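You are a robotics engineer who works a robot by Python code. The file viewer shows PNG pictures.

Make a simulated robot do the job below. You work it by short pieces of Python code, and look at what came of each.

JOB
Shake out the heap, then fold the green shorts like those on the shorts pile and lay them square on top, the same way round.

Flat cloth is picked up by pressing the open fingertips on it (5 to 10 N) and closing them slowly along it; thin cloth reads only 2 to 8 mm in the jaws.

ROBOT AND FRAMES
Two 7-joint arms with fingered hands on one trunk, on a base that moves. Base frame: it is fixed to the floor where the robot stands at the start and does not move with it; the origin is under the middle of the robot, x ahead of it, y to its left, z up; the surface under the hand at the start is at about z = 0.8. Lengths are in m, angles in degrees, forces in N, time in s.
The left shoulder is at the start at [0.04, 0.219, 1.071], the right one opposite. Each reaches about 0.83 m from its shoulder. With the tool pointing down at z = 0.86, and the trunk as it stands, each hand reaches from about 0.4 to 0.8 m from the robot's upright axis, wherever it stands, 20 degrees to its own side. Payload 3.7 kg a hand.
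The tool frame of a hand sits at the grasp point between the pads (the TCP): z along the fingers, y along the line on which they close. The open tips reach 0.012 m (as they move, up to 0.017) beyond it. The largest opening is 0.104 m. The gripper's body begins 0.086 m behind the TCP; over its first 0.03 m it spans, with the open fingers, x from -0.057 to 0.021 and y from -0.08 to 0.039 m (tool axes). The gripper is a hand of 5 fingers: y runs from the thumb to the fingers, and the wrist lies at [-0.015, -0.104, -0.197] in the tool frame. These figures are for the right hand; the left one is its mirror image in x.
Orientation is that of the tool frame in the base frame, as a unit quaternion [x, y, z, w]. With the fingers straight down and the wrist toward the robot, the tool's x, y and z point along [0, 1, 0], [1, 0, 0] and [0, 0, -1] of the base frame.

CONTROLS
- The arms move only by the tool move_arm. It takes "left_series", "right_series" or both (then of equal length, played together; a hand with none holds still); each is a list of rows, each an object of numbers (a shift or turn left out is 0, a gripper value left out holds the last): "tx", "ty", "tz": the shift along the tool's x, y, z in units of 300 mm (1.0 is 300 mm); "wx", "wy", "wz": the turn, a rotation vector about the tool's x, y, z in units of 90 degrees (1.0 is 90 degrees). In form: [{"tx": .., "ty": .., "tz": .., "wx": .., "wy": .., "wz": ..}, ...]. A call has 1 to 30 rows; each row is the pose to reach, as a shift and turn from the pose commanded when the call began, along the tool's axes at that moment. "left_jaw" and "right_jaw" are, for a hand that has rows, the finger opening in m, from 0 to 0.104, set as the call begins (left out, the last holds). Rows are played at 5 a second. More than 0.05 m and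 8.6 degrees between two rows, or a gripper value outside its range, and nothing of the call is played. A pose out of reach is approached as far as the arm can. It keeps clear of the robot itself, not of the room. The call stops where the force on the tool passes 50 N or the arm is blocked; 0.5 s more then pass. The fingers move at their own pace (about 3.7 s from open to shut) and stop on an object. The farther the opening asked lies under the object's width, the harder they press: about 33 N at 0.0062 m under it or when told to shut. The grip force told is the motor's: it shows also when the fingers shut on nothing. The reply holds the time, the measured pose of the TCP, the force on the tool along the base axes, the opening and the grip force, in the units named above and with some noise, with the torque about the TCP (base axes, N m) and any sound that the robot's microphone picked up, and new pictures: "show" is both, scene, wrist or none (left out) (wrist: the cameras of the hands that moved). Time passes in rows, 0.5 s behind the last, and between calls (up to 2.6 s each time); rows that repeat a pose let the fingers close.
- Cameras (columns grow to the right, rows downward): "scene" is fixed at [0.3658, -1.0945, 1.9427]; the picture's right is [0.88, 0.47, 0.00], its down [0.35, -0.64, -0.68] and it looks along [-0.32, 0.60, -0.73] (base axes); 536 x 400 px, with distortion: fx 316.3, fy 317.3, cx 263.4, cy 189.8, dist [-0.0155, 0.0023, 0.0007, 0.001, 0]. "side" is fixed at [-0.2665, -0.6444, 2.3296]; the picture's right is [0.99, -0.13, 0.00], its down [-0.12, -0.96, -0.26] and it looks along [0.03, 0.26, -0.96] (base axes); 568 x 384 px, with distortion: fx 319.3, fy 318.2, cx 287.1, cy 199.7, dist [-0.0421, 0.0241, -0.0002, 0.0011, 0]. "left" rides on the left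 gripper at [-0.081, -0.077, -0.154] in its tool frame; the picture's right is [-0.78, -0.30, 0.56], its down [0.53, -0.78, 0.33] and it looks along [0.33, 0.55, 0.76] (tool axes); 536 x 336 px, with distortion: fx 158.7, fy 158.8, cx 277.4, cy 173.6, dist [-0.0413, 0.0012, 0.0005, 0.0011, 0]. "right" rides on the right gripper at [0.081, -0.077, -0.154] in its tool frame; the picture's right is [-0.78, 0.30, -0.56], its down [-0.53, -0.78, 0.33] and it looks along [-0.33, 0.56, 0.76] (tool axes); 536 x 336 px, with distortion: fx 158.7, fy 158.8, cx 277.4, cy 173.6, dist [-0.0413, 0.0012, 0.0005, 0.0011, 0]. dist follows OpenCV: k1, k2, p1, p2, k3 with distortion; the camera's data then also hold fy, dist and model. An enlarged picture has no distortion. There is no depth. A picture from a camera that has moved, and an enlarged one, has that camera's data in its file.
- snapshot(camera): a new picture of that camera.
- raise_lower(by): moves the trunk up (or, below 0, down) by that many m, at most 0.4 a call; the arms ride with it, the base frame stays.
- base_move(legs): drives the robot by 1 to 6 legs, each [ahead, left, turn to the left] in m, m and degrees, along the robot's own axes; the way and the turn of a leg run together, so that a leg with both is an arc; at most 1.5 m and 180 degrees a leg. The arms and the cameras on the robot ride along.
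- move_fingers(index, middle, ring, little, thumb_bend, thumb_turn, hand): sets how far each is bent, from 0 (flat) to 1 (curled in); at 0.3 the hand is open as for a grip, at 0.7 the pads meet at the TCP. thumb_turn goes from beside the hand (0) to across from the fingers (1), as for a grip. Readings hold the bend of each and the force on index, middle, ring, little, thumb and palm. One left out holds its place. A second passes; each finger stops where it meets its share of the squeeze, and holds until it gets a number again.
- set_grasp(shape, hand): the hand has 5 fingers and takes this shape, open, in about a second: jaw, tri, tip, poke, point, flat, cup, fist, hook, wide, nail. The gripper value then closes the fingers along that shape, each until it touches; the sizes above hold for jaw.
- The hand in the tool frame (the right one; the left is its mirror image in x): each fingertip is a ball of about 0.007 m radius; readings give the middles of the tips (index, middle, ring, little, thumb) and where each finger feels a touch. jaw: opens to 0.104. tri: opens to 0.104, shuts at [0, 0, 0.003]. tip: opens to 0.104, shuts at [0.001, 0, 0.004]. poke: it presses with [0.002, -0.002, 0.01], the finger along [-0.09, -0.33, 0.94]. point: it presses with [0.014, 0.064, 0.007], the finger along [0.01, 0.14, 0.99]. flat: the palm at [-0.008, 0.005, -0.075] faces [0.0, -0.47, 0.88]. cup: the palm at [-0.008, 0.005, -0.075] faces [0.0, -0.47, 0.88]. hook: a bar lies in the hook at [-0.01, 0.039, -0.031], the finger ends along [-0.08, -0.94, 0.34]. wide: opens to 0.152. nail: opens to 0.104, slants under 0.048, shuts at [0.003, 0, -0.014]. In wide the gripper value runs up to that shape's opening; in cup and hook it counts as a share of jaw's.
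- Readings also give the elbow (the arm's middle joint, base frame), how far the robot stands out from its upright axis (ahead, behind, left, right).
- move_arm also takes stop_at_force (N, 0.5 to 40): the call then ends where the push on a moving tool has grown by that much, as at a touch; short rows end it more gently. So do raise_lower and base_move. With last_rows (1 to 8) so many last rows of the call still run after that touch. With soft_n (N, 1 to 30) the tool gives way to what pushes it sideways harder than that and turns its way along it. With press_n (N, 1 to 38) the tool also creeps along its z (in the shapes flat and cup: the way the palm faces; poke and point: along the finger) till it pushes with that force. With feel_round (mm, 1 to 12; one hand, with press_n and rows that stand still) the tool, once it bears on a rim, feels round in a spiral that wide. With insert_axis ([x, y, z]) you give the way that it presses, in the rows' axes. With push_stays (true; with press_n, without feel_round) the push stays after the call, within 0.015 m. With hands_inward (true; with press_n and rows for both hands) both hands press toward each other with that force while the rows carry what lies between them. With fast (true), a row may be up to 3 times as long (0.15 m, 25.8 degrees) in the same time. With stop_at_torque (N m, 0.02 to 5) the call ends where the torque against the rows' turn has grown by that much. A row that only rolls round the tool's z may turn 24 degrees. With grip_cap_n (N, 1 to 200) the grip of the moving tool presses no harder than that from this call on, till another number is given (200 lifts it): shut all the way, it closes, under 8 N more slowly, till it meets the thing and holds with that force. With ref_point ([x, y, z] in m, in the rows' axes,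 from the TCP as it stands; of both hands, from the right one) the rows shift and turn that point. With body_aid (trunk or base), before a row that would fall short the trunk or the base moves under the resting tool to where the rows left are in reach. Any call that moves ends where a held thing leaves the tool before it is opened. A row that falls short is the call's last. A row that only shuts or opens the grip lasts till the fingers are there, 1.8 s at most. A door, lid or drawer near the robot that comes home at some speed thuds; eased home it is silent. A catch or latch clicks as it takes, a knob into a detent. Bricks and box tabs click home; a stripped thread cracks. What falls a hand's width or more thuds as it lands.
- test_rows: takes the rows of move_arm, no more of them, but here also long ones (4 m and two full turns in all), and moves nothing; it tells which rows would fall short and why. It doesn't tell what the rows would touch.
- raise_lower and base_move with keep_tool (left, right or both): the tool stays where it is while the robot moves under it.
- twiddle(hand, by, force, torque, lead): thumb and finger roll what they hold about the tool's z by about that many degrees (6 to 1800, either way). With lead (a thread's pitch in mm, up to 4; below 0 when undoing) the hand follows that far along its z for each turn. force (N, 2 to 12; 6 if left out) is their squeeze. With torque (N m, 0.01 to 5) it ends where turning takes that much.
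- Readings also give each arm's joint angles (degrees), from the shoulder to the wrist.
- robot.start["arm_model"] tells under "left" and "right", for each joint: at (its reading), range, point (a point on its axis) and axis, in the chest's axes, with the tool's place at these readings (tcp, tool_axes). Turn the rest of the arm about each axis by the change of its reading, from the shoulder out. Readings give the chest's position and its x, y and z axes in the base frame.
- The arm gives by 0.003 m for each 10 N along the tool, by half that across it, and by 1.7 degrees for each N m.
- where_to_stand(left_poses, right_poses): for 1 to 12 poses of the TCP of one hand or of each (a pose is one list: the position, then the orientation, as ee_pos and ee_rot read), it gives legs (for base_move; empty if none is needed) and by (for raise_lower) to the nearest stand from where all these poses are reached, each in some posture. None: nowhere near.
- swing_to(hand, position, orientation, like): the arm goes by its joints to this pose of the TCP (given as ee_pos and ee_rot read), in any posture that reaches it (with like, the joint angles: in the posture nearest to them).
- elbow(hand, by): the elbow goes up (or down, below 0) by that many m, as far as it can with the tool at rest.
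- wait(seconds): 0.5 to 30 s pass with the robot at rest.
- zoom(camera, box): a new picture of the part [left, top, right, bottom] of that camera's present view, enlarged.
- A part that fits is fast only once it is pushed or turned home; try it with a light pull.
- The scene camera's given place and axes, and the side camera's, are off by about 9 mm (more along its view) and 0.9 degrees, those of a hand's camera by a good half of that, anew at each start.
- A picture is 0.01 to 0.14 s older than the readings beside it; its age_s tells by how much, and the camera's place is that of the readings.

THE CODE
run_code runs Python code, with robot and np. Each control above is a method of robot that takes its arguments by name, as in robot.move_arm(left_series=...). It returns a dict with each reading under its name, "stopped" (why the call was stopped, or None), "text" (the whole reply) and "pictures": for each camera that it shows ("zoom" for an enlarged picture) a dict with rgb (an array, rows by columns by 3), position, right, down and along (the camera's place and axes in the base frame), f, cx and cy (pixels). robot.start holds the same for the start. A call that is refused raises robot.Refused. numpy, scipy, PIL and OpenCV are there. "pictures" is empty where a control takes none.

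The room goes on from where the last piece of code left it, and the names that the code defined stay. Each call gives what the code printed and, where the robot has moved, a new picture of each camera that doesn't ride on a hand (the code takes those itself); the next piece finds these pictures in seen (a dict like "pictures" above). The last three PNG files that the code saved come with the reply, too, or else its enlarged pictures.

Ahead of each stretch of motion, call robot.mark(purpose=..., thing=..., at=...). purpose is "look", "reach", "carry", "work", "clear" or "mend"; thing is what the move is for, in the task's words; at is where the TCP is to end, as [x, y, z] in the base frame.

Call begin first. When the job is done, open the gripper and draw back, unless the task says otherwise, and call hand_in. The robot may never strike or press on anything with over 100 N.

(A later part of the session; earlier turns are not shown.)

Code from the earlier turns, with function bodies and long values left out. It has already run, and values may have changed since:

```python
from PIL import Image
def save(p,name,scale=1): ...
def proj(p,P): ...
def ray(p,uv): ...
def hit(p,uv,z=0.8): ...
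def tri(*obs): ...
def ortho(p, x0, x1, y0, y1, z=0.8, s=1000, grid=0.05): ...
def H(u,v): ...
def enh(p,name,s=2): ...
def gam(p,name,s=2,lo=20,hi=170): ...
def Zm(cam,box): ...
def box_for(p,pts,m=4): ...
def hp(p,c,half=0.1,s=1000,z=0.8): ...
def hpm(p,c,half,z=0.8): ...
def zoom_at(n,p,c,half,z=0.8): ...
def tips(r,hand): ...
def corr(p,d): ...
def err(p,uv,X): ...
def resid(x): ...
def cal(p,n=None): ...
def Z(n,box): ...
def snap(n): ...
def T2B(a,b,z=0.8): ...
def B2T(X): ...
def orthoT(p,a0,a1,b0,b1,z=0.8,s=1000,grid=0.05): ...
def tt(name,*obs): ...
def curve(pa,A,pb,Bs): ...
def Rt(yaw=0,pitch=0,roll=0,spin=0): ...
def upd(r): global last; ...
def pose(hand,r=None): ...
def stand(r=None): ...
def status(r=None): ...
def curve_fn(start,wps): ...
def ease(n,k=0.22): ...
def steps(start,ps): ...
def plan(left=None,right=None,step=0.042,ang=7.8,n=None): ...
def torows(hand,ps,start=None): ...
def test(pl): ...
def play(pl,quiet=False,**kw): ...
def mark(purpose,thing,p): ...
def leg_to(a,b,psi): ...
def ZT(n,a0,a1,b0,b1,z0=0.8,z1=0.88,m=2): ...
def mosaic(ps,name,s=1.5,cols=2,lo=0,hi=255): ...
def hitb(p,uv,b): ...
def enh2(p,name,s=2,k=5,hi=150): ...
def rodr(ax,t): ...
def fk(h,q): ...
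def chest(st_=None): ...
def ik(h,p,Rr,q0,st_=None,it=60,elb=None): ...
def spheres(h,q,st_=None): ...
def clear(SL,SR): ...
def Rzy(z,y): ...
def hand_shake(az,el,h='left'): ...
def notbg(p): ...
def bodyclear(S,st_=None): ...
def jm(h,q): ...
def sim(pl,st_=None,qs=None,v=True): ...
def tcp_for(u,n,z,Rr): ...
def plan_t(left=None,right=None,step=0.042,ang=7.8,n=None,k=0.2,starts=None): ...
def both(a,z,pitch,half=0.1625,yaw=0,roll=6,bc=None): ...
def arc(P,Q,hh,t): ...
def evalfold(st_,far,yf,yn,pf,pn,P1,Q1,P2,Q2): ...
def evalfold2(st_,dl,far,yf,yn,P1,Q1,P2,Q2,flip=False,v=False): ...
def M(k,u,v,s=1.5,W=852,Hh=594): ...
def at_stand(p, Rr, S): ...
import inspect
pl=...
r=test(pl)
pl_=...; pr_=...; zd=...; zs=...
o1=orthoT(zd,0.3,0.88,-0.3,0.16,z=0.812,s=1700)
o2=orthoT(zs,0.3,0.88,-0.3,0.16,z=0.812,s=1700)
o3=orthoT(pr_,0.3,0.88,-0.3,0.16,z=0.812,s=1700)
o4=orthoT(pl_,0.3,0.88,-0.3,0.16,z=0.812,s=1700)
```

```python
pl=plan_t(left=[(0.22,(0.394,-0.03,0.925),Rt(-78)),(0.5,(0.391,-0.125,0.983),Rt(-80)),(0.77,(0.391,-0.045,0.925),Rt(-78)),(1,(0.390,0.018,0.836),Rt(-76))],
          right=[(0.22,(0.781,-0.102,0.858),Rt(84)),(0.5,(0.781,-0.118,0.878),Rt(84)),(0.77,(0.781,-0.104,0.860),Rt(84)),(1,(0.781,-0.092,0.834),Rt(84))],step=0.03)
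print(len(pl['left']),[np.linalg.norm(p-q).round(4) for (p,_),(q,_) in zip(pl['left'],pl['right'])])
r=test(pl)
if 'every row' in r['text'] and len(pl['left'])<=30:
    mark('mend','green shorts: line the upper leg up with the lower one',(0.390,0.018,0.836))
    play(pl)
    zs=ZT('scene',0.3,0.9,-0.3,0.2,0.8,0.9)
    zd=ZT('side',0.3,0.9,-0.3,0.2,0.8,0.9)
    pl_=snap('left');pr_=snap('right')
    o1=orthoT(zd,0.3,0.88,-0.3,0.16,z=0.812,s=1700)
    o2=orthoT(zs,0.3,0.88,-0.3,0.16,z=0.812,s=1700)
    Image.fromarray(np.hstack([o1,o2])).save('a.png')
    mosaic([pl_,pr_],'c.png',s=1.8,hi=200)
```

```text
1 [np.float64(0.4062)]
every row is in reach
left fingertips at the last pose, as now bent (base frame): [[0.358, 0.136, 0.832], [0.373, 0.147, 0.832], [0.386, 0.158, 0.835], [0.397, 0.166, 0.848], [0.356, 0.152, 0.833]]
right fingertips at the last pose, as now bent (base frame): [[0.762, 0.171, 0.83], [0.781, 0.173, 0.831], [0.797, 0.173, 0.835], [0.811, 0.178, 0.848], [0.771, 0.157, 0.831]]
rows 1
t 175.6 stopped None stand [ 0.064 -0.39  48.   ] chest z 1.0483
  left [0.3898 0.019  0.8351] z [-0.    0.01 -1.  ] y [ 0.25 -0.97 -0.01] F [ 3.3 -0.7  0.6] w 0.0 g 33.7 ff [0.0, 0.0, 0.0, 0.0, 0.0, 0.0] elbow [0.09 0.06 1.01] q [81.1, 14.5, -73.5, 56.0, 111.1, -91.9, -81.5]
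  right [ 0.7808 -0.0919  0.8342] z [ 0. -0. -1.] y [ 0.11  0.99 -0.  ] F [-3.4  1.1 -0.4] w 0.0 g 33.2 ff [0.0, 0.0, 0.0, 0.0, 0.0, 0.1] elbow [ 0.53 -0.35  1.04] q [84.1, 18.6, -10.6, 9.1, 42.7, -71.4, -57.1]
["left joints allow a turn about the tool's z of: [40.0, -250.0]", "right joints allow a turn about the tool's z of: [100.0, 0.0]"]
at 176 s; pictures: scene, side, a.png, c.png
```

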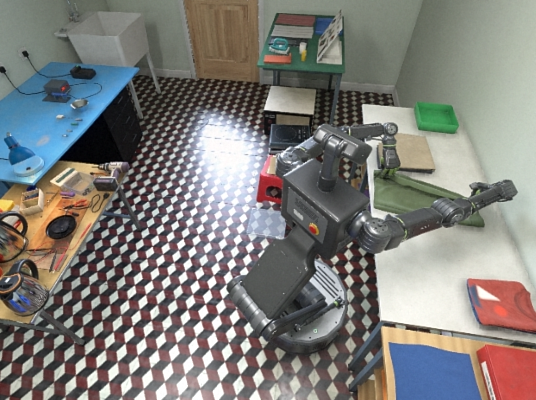

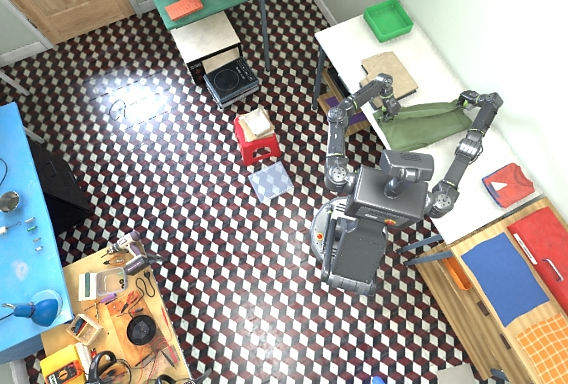

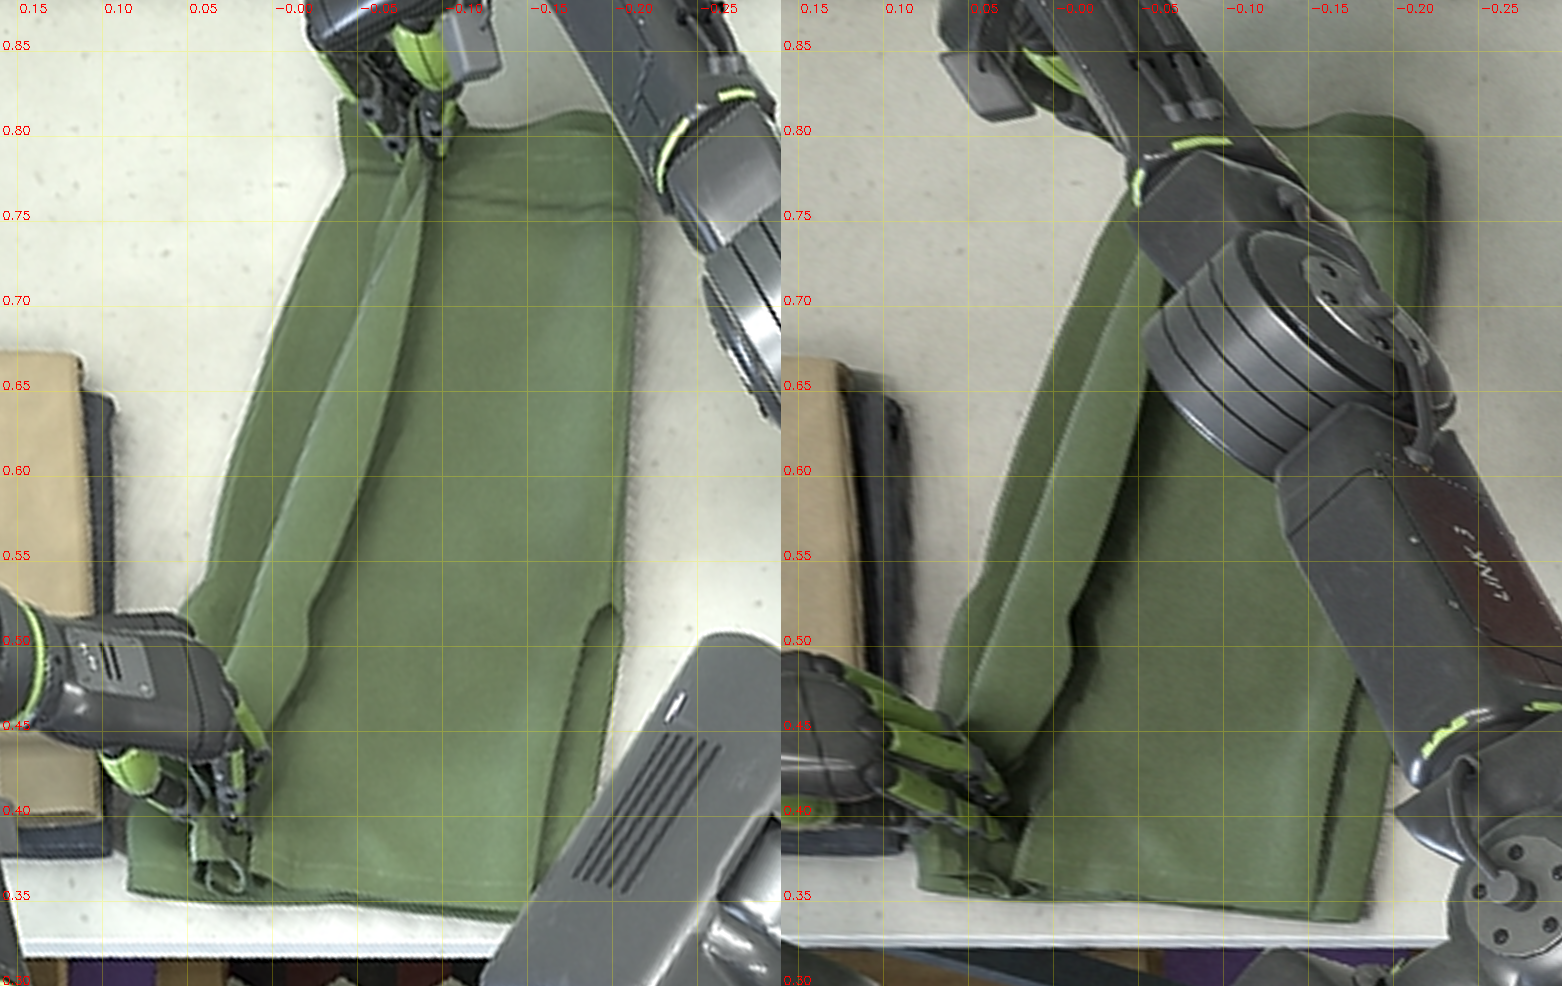

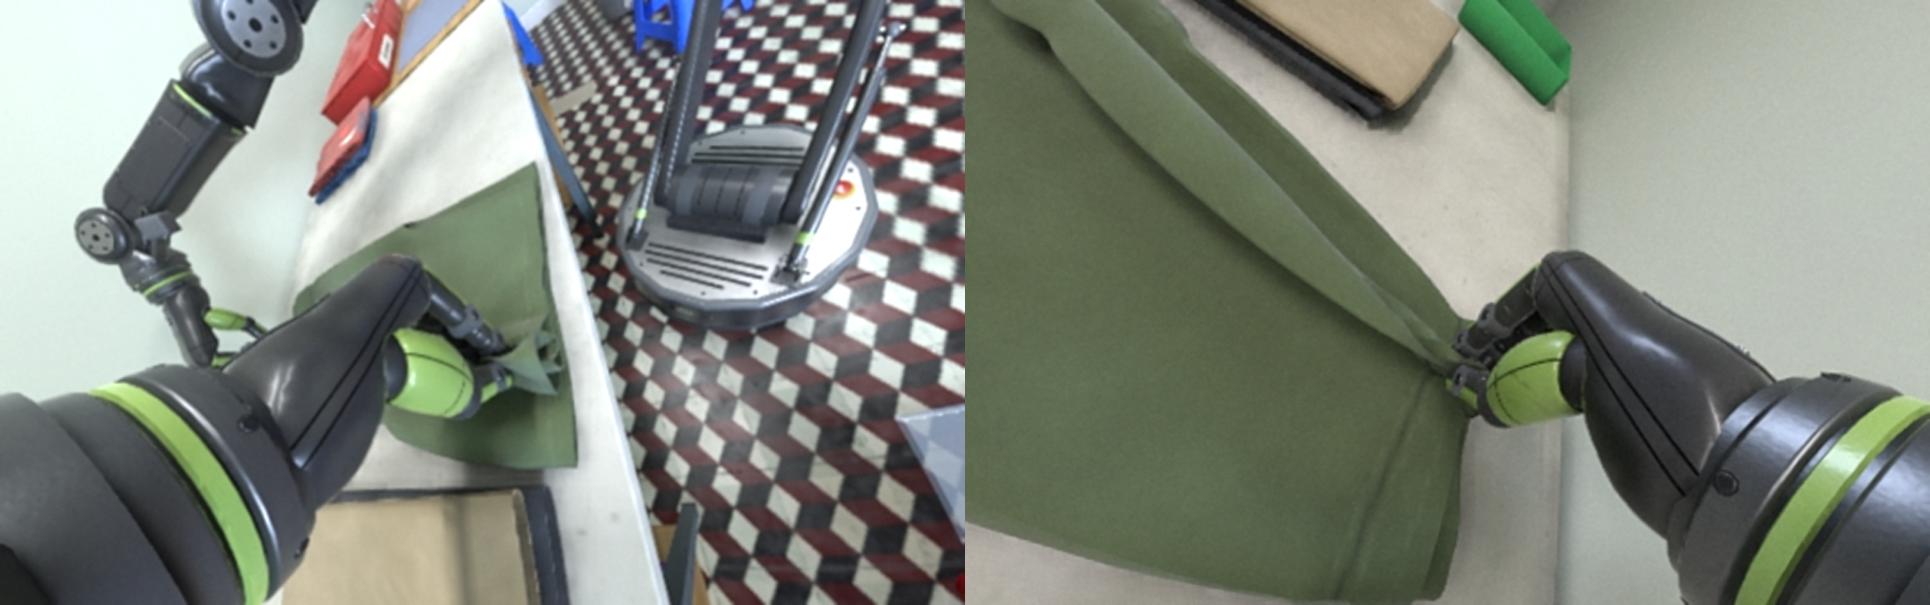

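```python
pl=plan_t(left=[(0.22,(0.393,-0.04,0.922),Rt(-78)),(0.5,(0.391,-0.128,0.985),Rt(-80)),(0.77,(0.391,-0.048,0.925),Rt(-78)),(1,(0.390,0.019,0.837),Rt(-76))],
          right=[(0.22,(0.781,-0.102,0.858),Rt(84)),(0.5,(0.781,-0.118,0.878),Rt(84)),(0.77,(0.781,-0.104,0.860),Rt(84)),(1,(0.781,-0.092,0.834),Rt(84))],n=22)
print(len(pl['left']),[float(np.linalg.norm(p-q).round(4)) for (p,_),(q,_) in zip(pl['left'],pl['right'])],steps(pose('left'),pl['left']))
r=test(pl)
if 'every row' in r['text'] and steps(pose('left'),pl['left'])[0]<0.04:
    mark('mend','green shorts: line the upper leg up with the lower one',(0.390,0.019,0.837))
    play(pl)
    zs=ZT('scene',0.3,0.9,-0.3,0.2,0.8,0.9)
    zd=ZT('side',0.3,0.9,-0.3,0.2,0.8,0.9)
    pl_=snap('left');pr_=snap('right')
    o1=orthoT(zd,0.3,0.88,-0.3,0.16,z=0.812,s=1700)
    o2=orthoT(zs,0.3,0.88,-0.3,0.16,z=0.812,s=1700)
    Image.fromarray(np.hstack([o1,o2])).save('a.png')
    mosaic([pl_,pr_],'c.png',s=1.8,hi=200)
```

```text
22 [0.4054, 0.4036, 0.4015, 0.3996, 0.3985, 0.3981, 0.3983, 0.3996, 0.4016, 0.4036, 0.4045, 0.4038, 0.4021, 0.4004, 0.3995, 0.3993, 0.3996, 0.4006, 0.4022, 0.404, 0.4055, 0.4065] (np.float64(0.02720532916078383), np.float64(0.5753482364802991))
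every row is in reach
left fingertips at the last pose, as now bent (base frame): [[0.358, 0.137, 0.834], [0.373, 0.147, 0.834], [0.386, 0.158, 0.837], [0.398, 0.166, 0.85], [0.356, 0.152, 0.834]]
right fingertips at the last pose, as now bent (base frame): [[0.763, 0.171, 0.829], [0.781, 0.173, 0.83], [0.797, 0.173, 0.834], [0.811, 0.178, 0.847], [0.771, 0.157, 0.831]]
rows 22
t 181.4 stopped None stand [ 0.064 -0.39  48.   ] chest z 1.0476
  left [0.39   0.0184 0.8376] z [ 0.01 -0.   -1.  ] y [ 0.24 -0.97  0.01] F [ 3.1 -0.9  0.4] w 0.0 g 33.4 ff [0.0, 0.0, 0.1, 0.0, 0.0, 0.0] elbow [0.09 0.06 1.01] q [81.8, 14.7, -74.6, 55.9, 112.9, -91.3, -82.2]
  right [ 0.781  -0.0922  0.8343] z [-0.  0. -1.] y [0.11 0.99 0.  ] F [-2.5  0.7  0.1] w 0.0 g 33.2 ff [0.0, 0.0, 0.0, 0.0, 0.0, 0.0] elbow [ 0.53 -0.35  1.03] q [83.7, 18.7, -8.5, 9.8, 41.3, -71.8, -57.2]
["left joints allow a turn about the tool's z of: [40.0, -250.0]", "right joints allow a turn about the tool's z of: [100.0, 0.0]"]
at 181 s; pictures: scene, side, a.png, c.png
```

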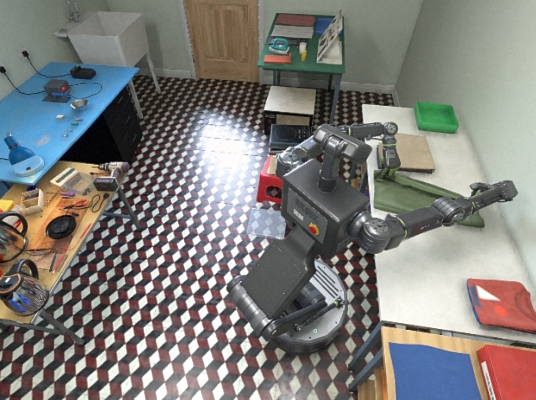

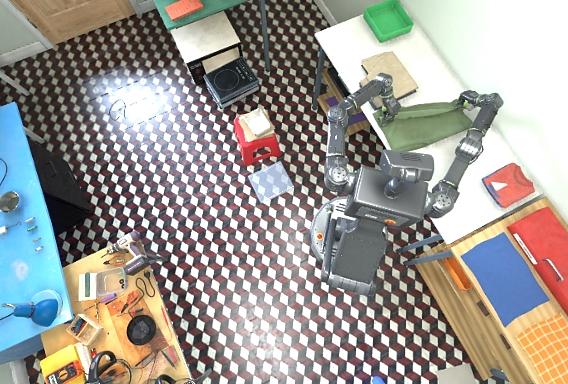

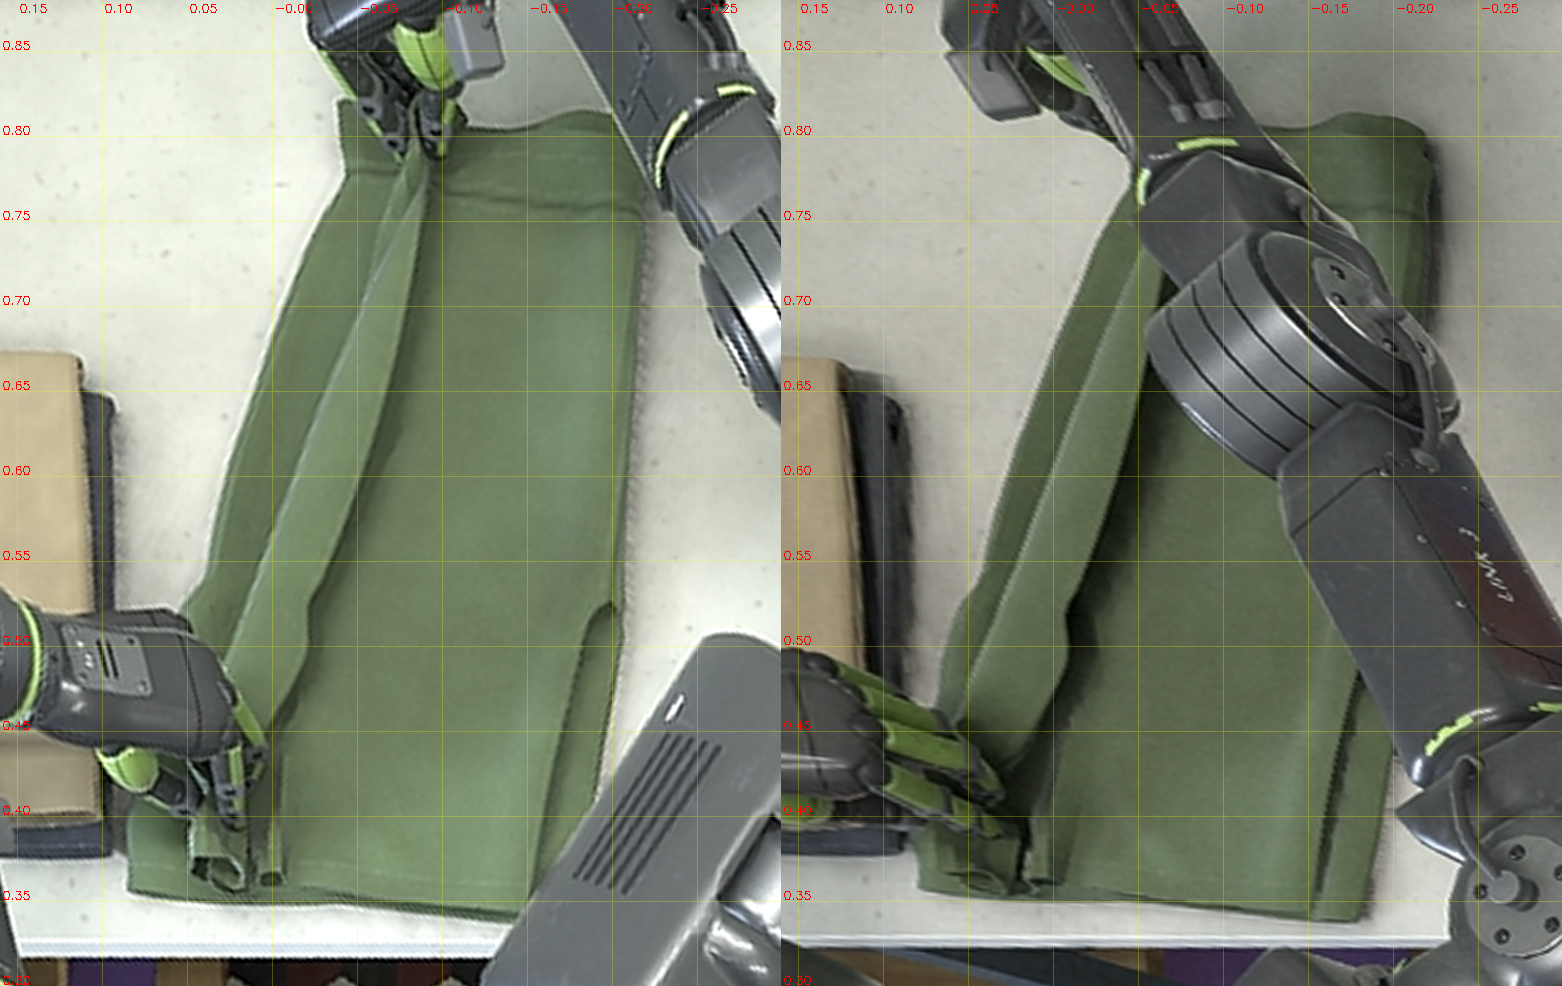

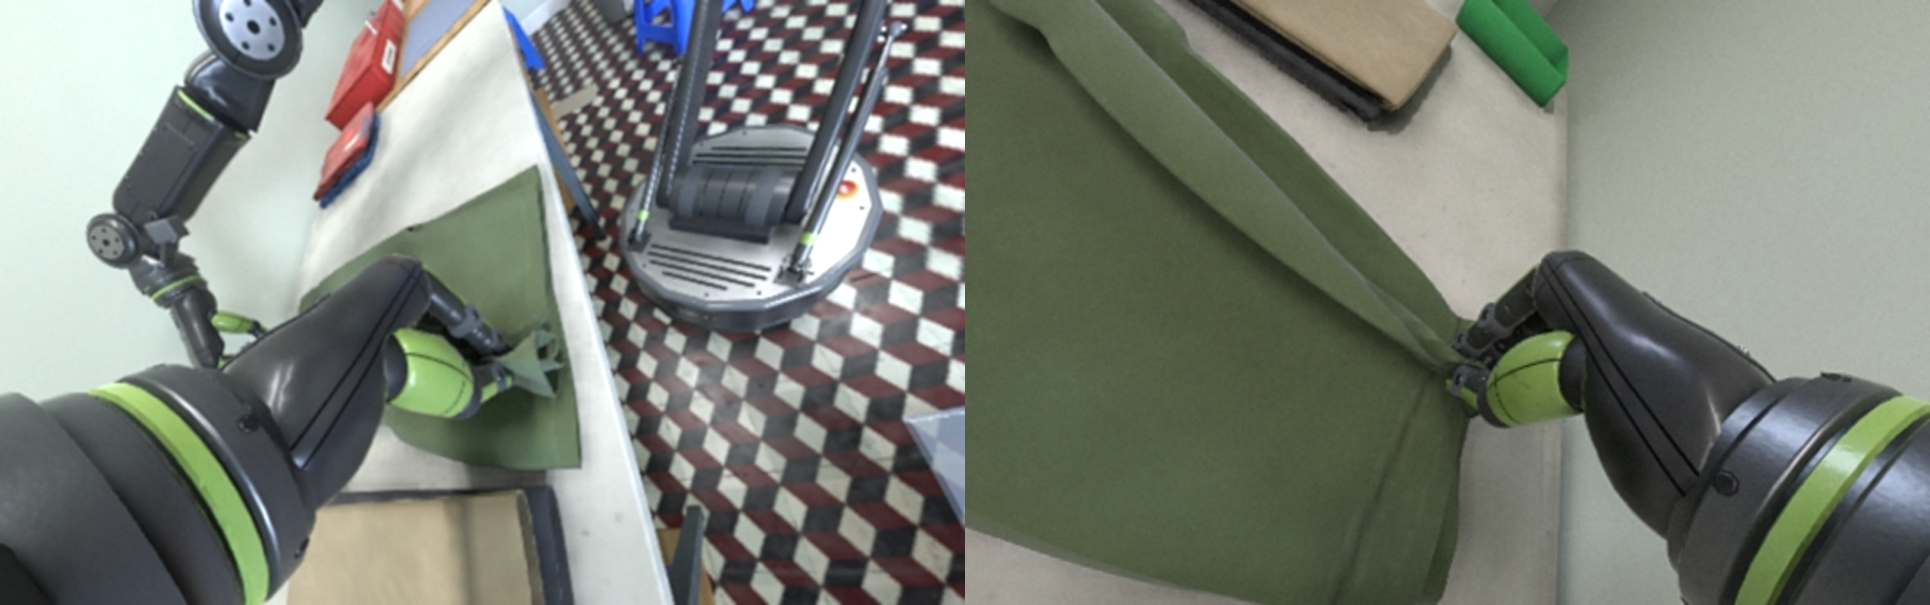

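```python
z1=ZT('scene',0.33,0.55,-0.22,-0.12,0.8,0.82)
z2=ZT('side',0.33,0.55,-0.22,-0.12,0.8,0.82)
z3=ZT('left',0.33,0.55,-0.22,-0.10,0.8,0.82)
z4=ZT('side',0.33,0.45,-0.05,0.10,0.8,0.84)
mosaic([enh2(z,None,s=1,k=2,hi=190) for z in (z1,z2,z3,z4)],'a.png',s=1.7)
```

```text
at 181 s; pictures: a.png
```

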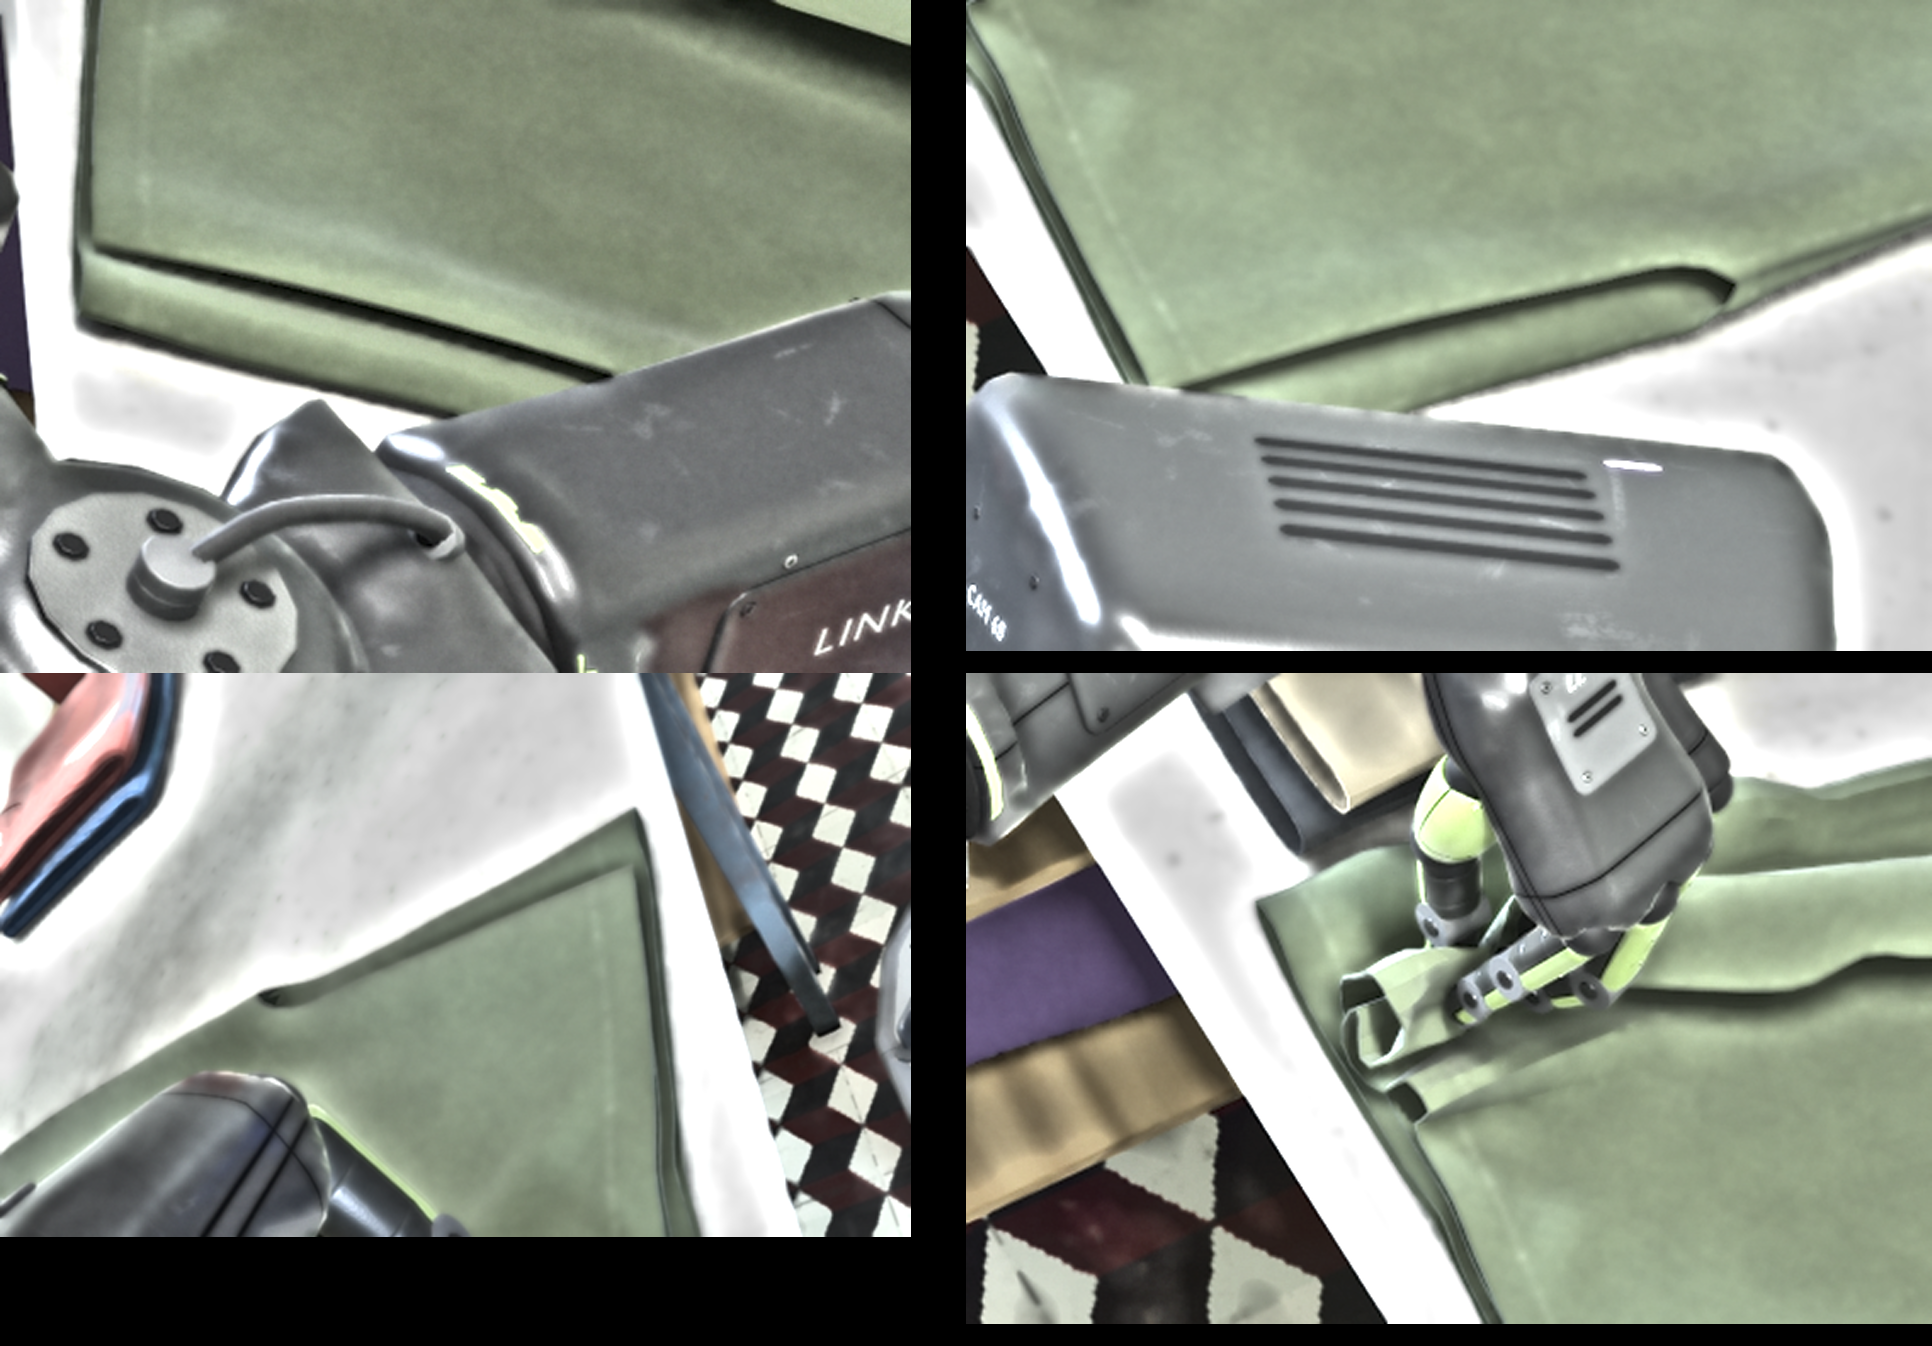

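```python
pl=plan_t(left=[(1,(0.394,0.040,0.836),Rt(-76))],right=[(1,(0.780,-0.090,0.830),Rt(84))],n=4)
r=test(pl)
if 'every row' in r['text']:
    mark('work','green shorts: lay the side edge down',(0.394,0.040,0.836))
    play(pl)
pL,RL=pose('left');pR,RR=pose('right')
sw=plan_t(left=[(0.55,(0.400,0.085,0.850),Rt(-76,-6)),(1,(0.41,0.105,0.91),Rt(-76,-8))],
          right=[(0.55,(0.777,-0.045,0.842),Rt(84,14)),(1,(0.765,-0.03,0.90),Rt(84,20))],n=11)
pl={'left':[(pL,RL)]*4+sw['left'],'right':[(pR,RR)]*4+sw['right']}
r=test(pl)
```

```text
every row is in reach
left fingertips at the last pose, as now bent (base frame): [[0.355, 0.158, 0.831], [0.369, 0.169, 0.832], [0.382, 0.18, 0.835], [0.394, 0.187, 0.848], [0.353, 0.174, 0.833]]
right fingertips at the last pose, as now bent (base frame): [[0.761, 0.172, 0.825], [0.78, 0.175, 0.826], [0.795, 0.175, 0.83], [0.81, 0.179, 0.843], [0.769, 0.159, 0.827]]
rows 4
t 182.6 stopped None stand [ 0.064 -0.39  48.   ] chest z 1.0486
  left [0.3935 0.0392 0.8358] z [ 0.  0. -1.] y [ 0.24 -0.97 -0.  ] F [ 3.8 -1.8  0.1] w 0.0 g 32.9 ff [0.1, 0.0, 0.0, 0.0, 0.1, 0.0] elbow [0.1  0.05 1.01] q [82.6, 12.3, -74.7, 47.8, 112.3, -94.1, -87.2]
  right [ 0.7798 -0.0899  0.831 ] z [ 0.    0.01 -1.  ] y [0.1  0.99 0.01] F [-3.   1.1  0. ] w 0.0 g 32.5 ff [0.0, 0.1, 0.0, 0.0, 0.0, 0.1] elbow [ 0.53 -0.35  1.02] q [80.9, 18.8, -8.0, 14.6, 41.2, -72.8, -55.7]
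["left joints allow a turn about the tool's z of: [20.0, -240.0]", "right joints allow a turn about the tool's z of: [100.0, 0.0]"]
left hand would fall short: row 13, 14, 15 (row 13: the arm is stretched; short by 0.013 m and 0.0 degrees; no clear posture reaches the last pose from here; it does with the base 0.1 m ahead and 0.0 to the left; it does with the tool turned by [29.0, -6.0, -3.0] degrees about the base axes; with body_aid the robot looks for a place from which the rows are in reach)
left fingertips at the last pose, as now bent (base frame): [[0.349, 0.226, 0.904], [0.363, 0.237, 0.906], [0.376, 0.248, 0.909], [0.389, 0.254, 0.921], [0.347, 0.242, 0.908]]
right fingertips at the last pose, as now bent (base frame): [[0.726, 0.224, 0.897], [0.745, 0.226, 0.897], [0.76, 0.225, 0.9], [0.776, 0.225, 0.912], [0.734, 0.21, 0.893]]
at 183 s; pictures: scene, side
```

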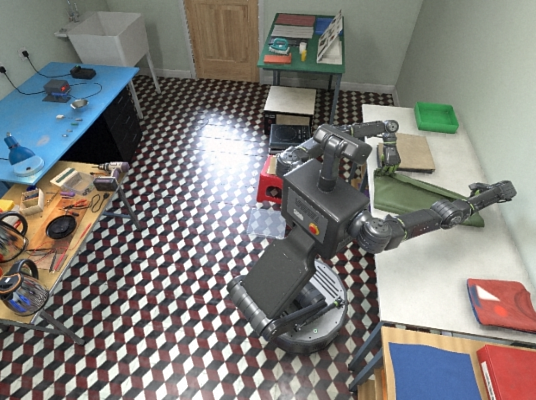

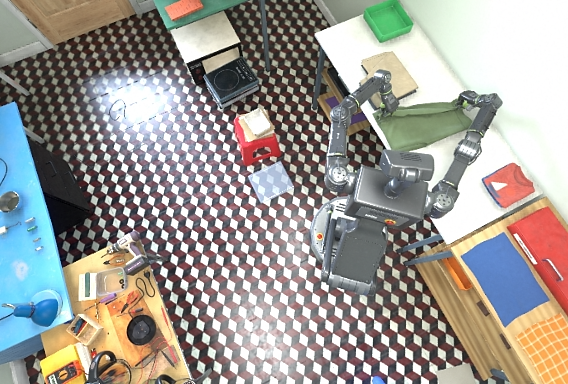

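```python
sw=plan_t(left=[(0.55,(0.398,0.085,0.850),Rt(-76,-12)),(1,(0.405,0.10,0.905),Rt(-76,-20))],
          right=[(0.55,(0.777,-0.045,0.842),Rt(84,14)),(1,(0.765,-0.03,0.90),Rt(84,20))],n=11)
pl={'left':[(pL,RL)]*4+sw['left'],'right':[(pR,RR)]*4+sw['right']}
r=test(pl)
if 'every row' in r['text']:
    mark('clear','green shorts',(0.405,0.10,0.905))
    play(pl,left_jaw=0.04,right_jaw=0.04)
    zs=ZT('scene',0.3,0.9,-0.3,0.2,0.8,0.9)
    zd=ZT('side',0.3,0.9,-0.3,0.2,0.8,0.9)
    pl_=snap('left');pr_=snap('right')
    o1=orthoT(zd,0.3,0.88,-0.3,0.16,z=0.812,s=1700)
    o2=orthoT(zs,0.3,0.88,-0.3,0.16,z=0.812,s=1700)
    Image.fromarray(np.hstack([o1,o2])).save('a.png')
    mosaic([pl_,pr_],'c.png',s=1.8,hi=200)
```

```text
every row is in reach
left fingertips at the last pose, as now bent (base frame): [[0.345, 0.221, 0.899], [0.359, 0.232, 0.9], [0.373, 0.242, 0.904], [0.387, 0.246, 0.916], [0.344, 0.235, 0.906]]
right fingertips at the last pose, as now bent (base frame): [[0.726, 0.224, 0.897], [0.745, 0.226, 0.897], [0.76, 0.225, 0.9], [0.776, 0.225, 0.912], [0.734, 0.21, 0.893]]
rows 15
t 187.8 stopped None stand [ 0.064 -0.39  48.   ] chest z 1.0486
  left [0.4041 0.1007 0.9059] z [-0.09  0.33 -0.94] y [ 0.23 -0.91 -0.34] F [0.2 0.2 0.2] w 0.0424 g 0.0 ff [0.0, 0.0, 0.1, 0.0, 0.1, 0.0] elbow [0.14 0.02 1.08] q [95.0, 3.2, -79.5, 32.6, 100.7, -100.9, -91.1]
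  right [ 0.7641 -0.0315  0.8996] z [ 0.03  0.34 -0.94] y [0.1  0.94 0.34] F [ 0.3 -0.4  0.3] w 0.0402 g 0.1 ff [0.1, 0.0, 0.0, 0.0, 0.0, 0.1] elbow [ 0.52 -0.35  0.98] q [72.0, 17.4, 0.3, 36.7, 48.8, -71.6, -50.8]
["left joints allow a turn about the tool's z of: [0.0, -230.0]", "right joints allow a turn about the tool's z of: [110.0, -10.0]"]
at 188 s; pictures: scene, side, a.png, c.png
```

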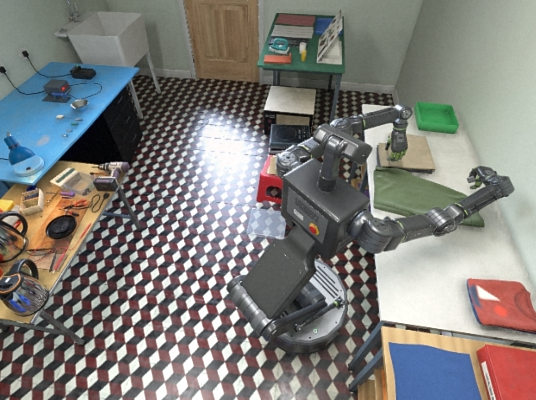

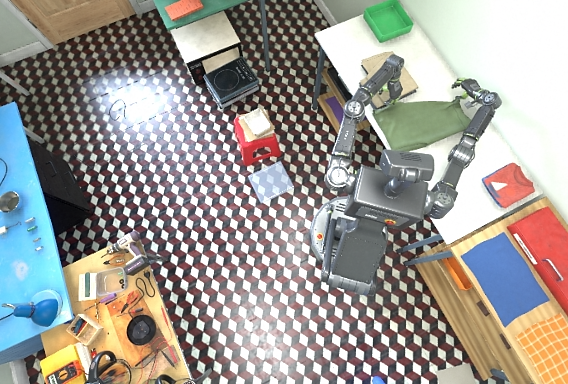

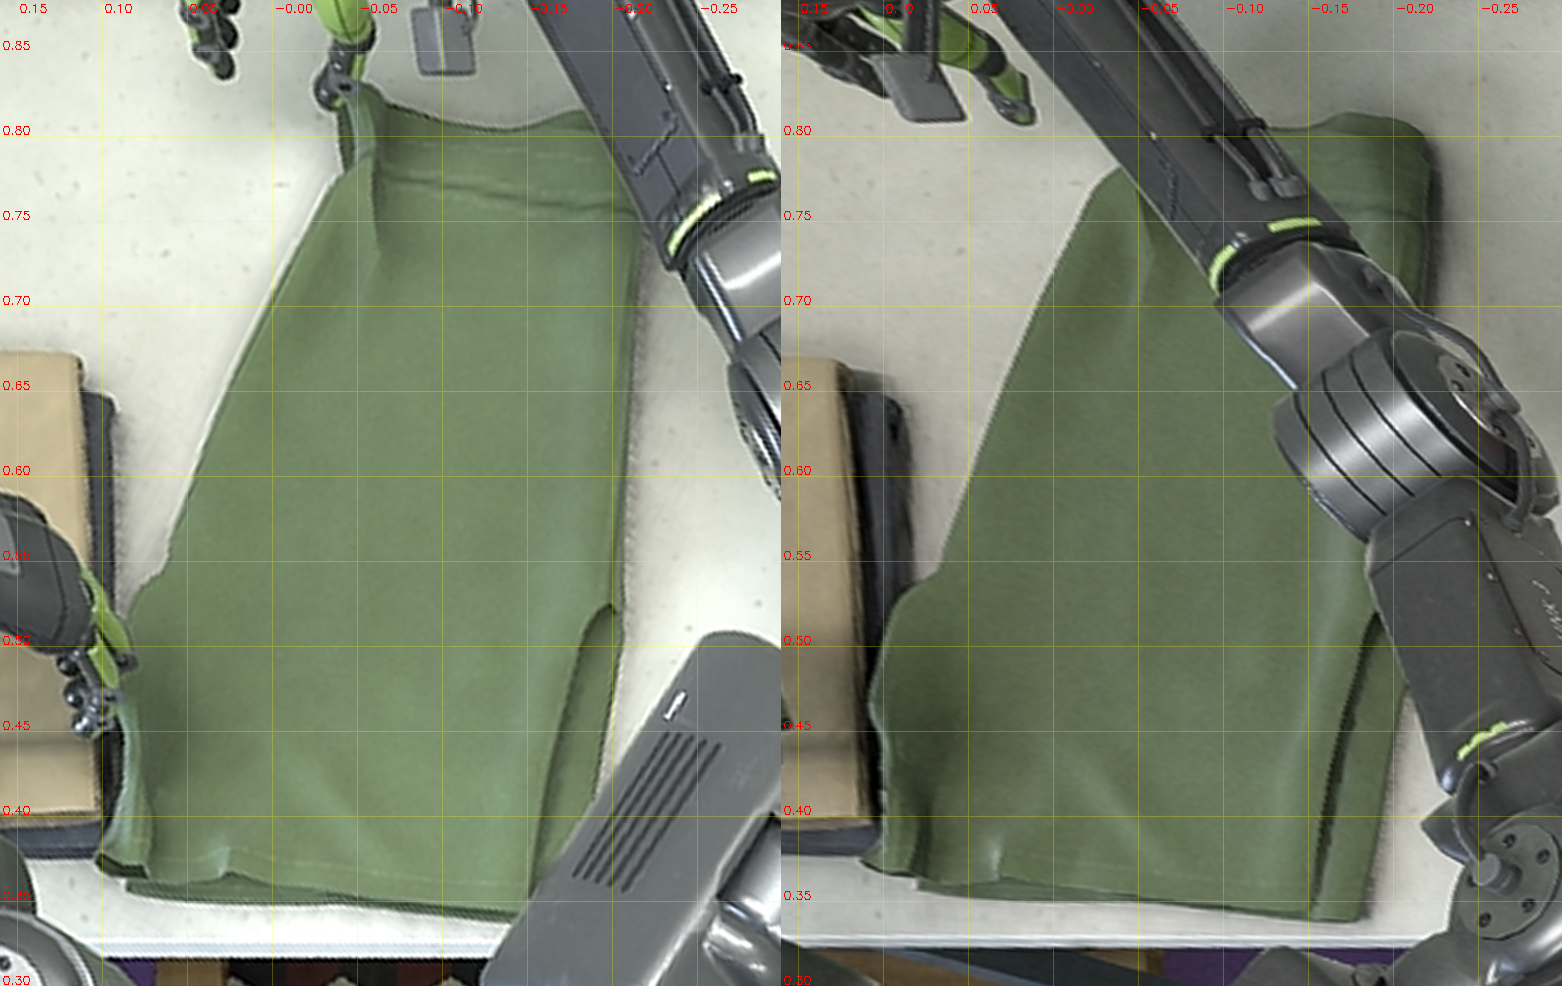

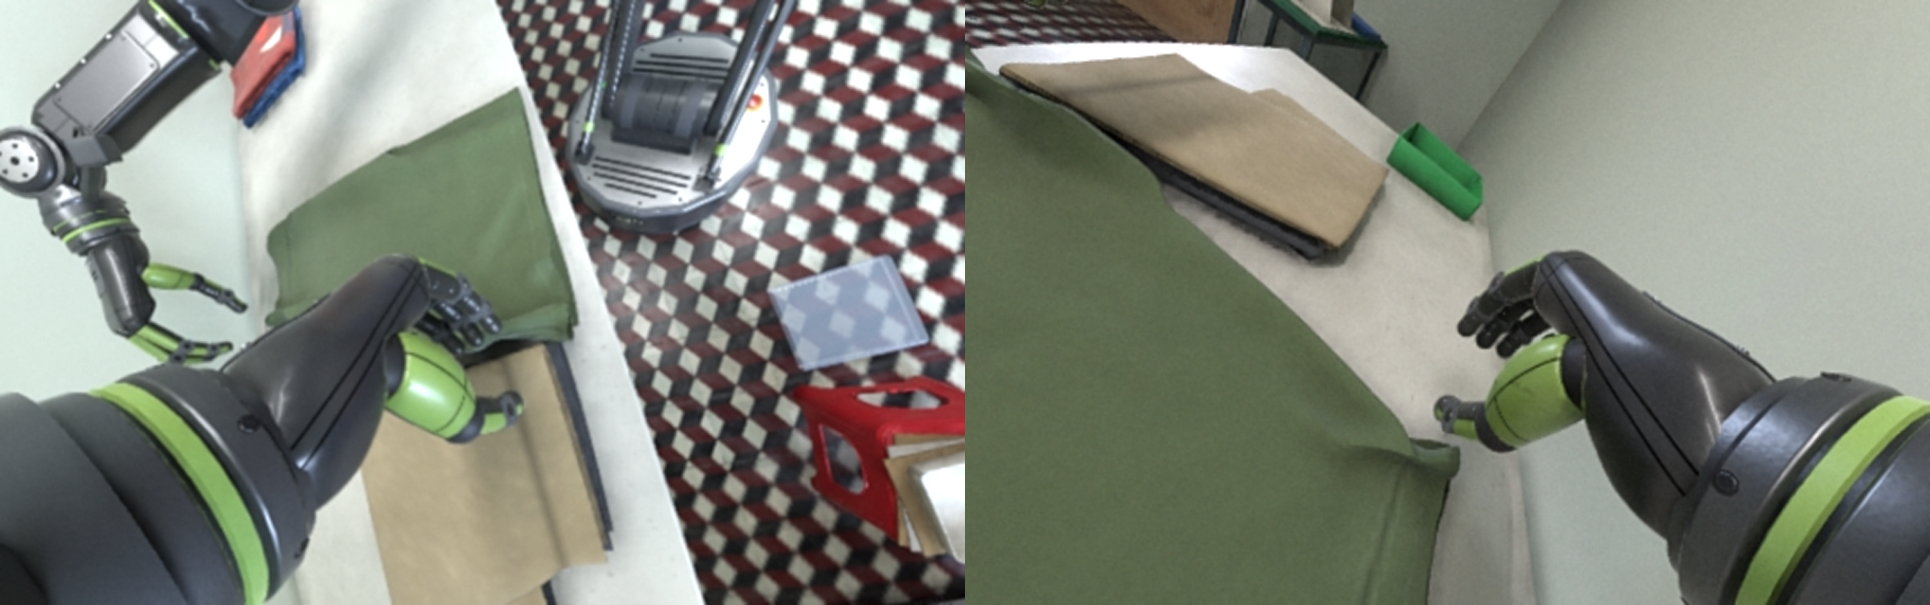

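```python
z1=ZT('side',0.72,0.83,-0.12,0.0,0.8,0.83)
z2=ZT('right',0.73,0.83,-0.10,-0.01,0.8,0.83)
z3=ZT('left',0.35,0.5,0.02,0.13,0.8,0.83)
z4=ZT('side',0.34,0.47,0.0,0.13,0.8,0.83)
z5=ZT('scene',0.34,0.5,0.0,0.13,0.8,0.83)
z6=ZT('left',0.70,0.83,-0.23,-0.02,0.8,0.83)
mosaic([enh2(z,None,s=1,k=1.5,hi=200) for z in (z1,z2,z3,z4,z5,z6)],'a.png',s=1.15,cols=3)
```

```text
at 188 s; pictures: a.png
```

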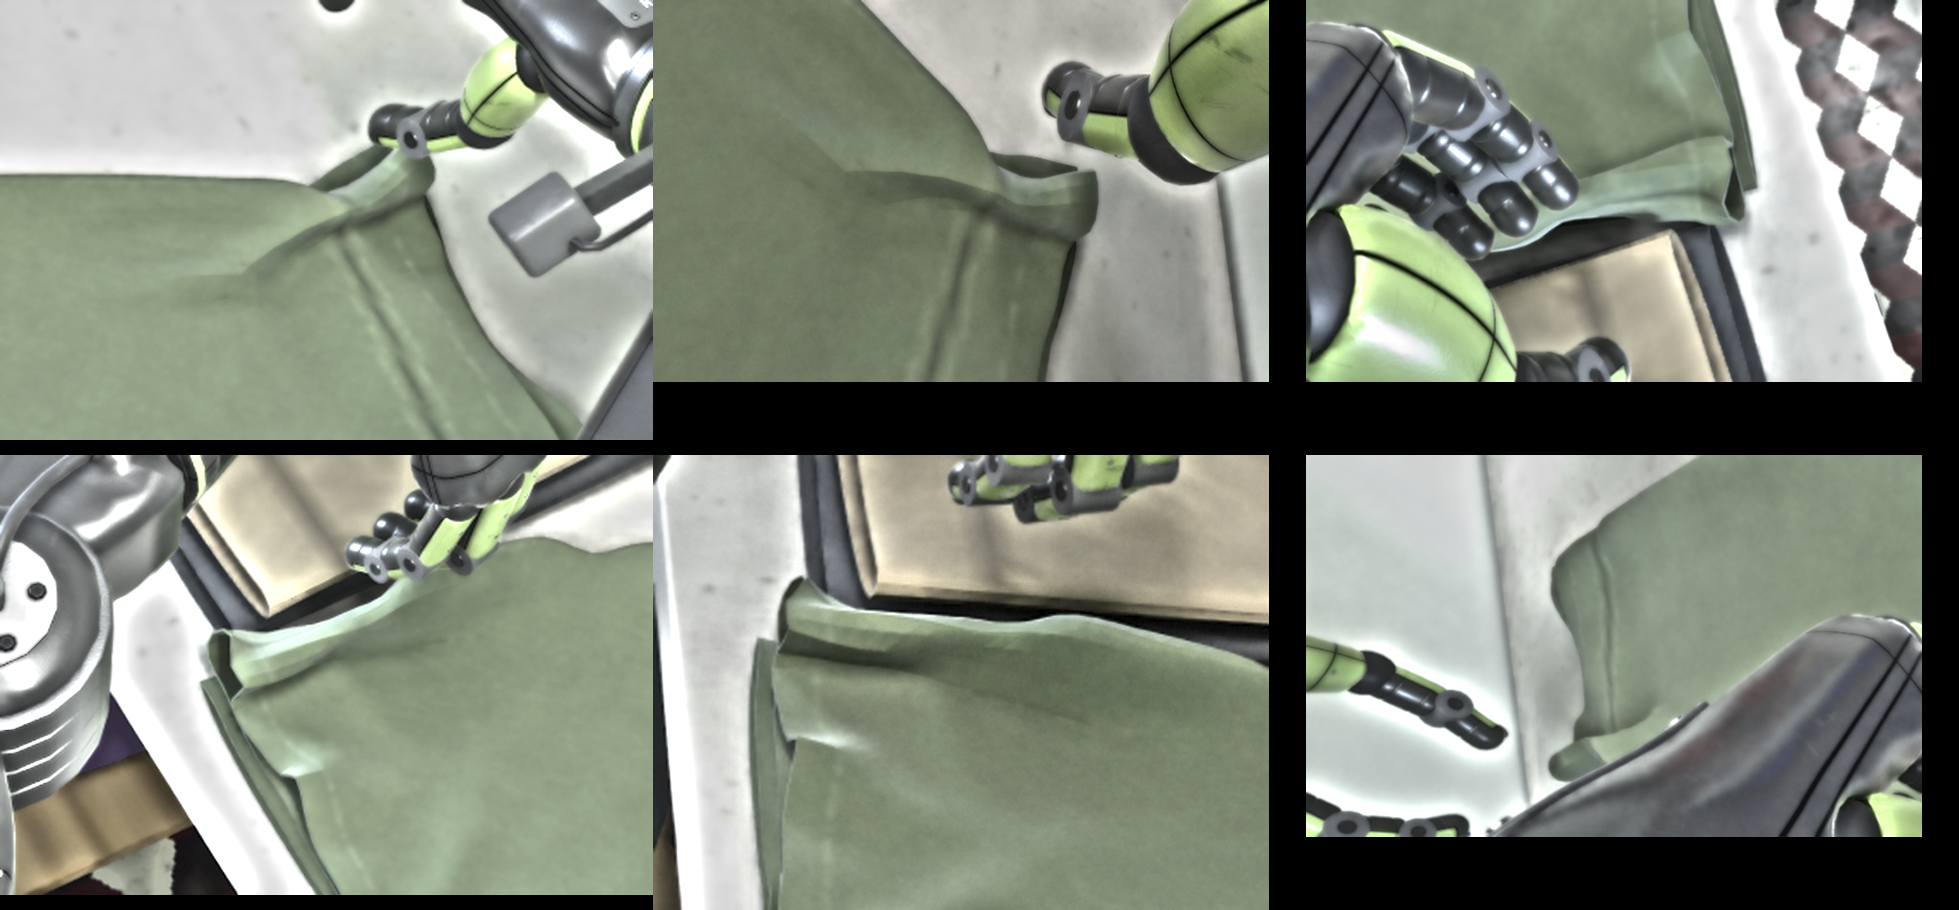

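```python
p1=ZT('right',0.36,0.70,0.08,0.42,0.8,0.83)
p2=ZT('right',0.56,0.68,0.08,0.16,0.8,0.83)
p3=ZT('scene',0.36,0.70,0.08,0.42,0.8,0.83)
p4=ZT('side',0.36,0.70,0.08,0.42,0.8,0.83)
mosaic([p1,p2,p3,p4],'a.png',s=1.7,hi=220)
o1=orthoT(p3,0.33,0.72,0.05,0.45,z=0.824,s=1900);o2=orthoT(p4,0.33,0.72,0.05,0.45,z=0.824,s=1900)
Image.fromarray(np.hstack([o1,o2])).save('b.png')
```

```text
at 188 s; pictures: a.png, b.png
```

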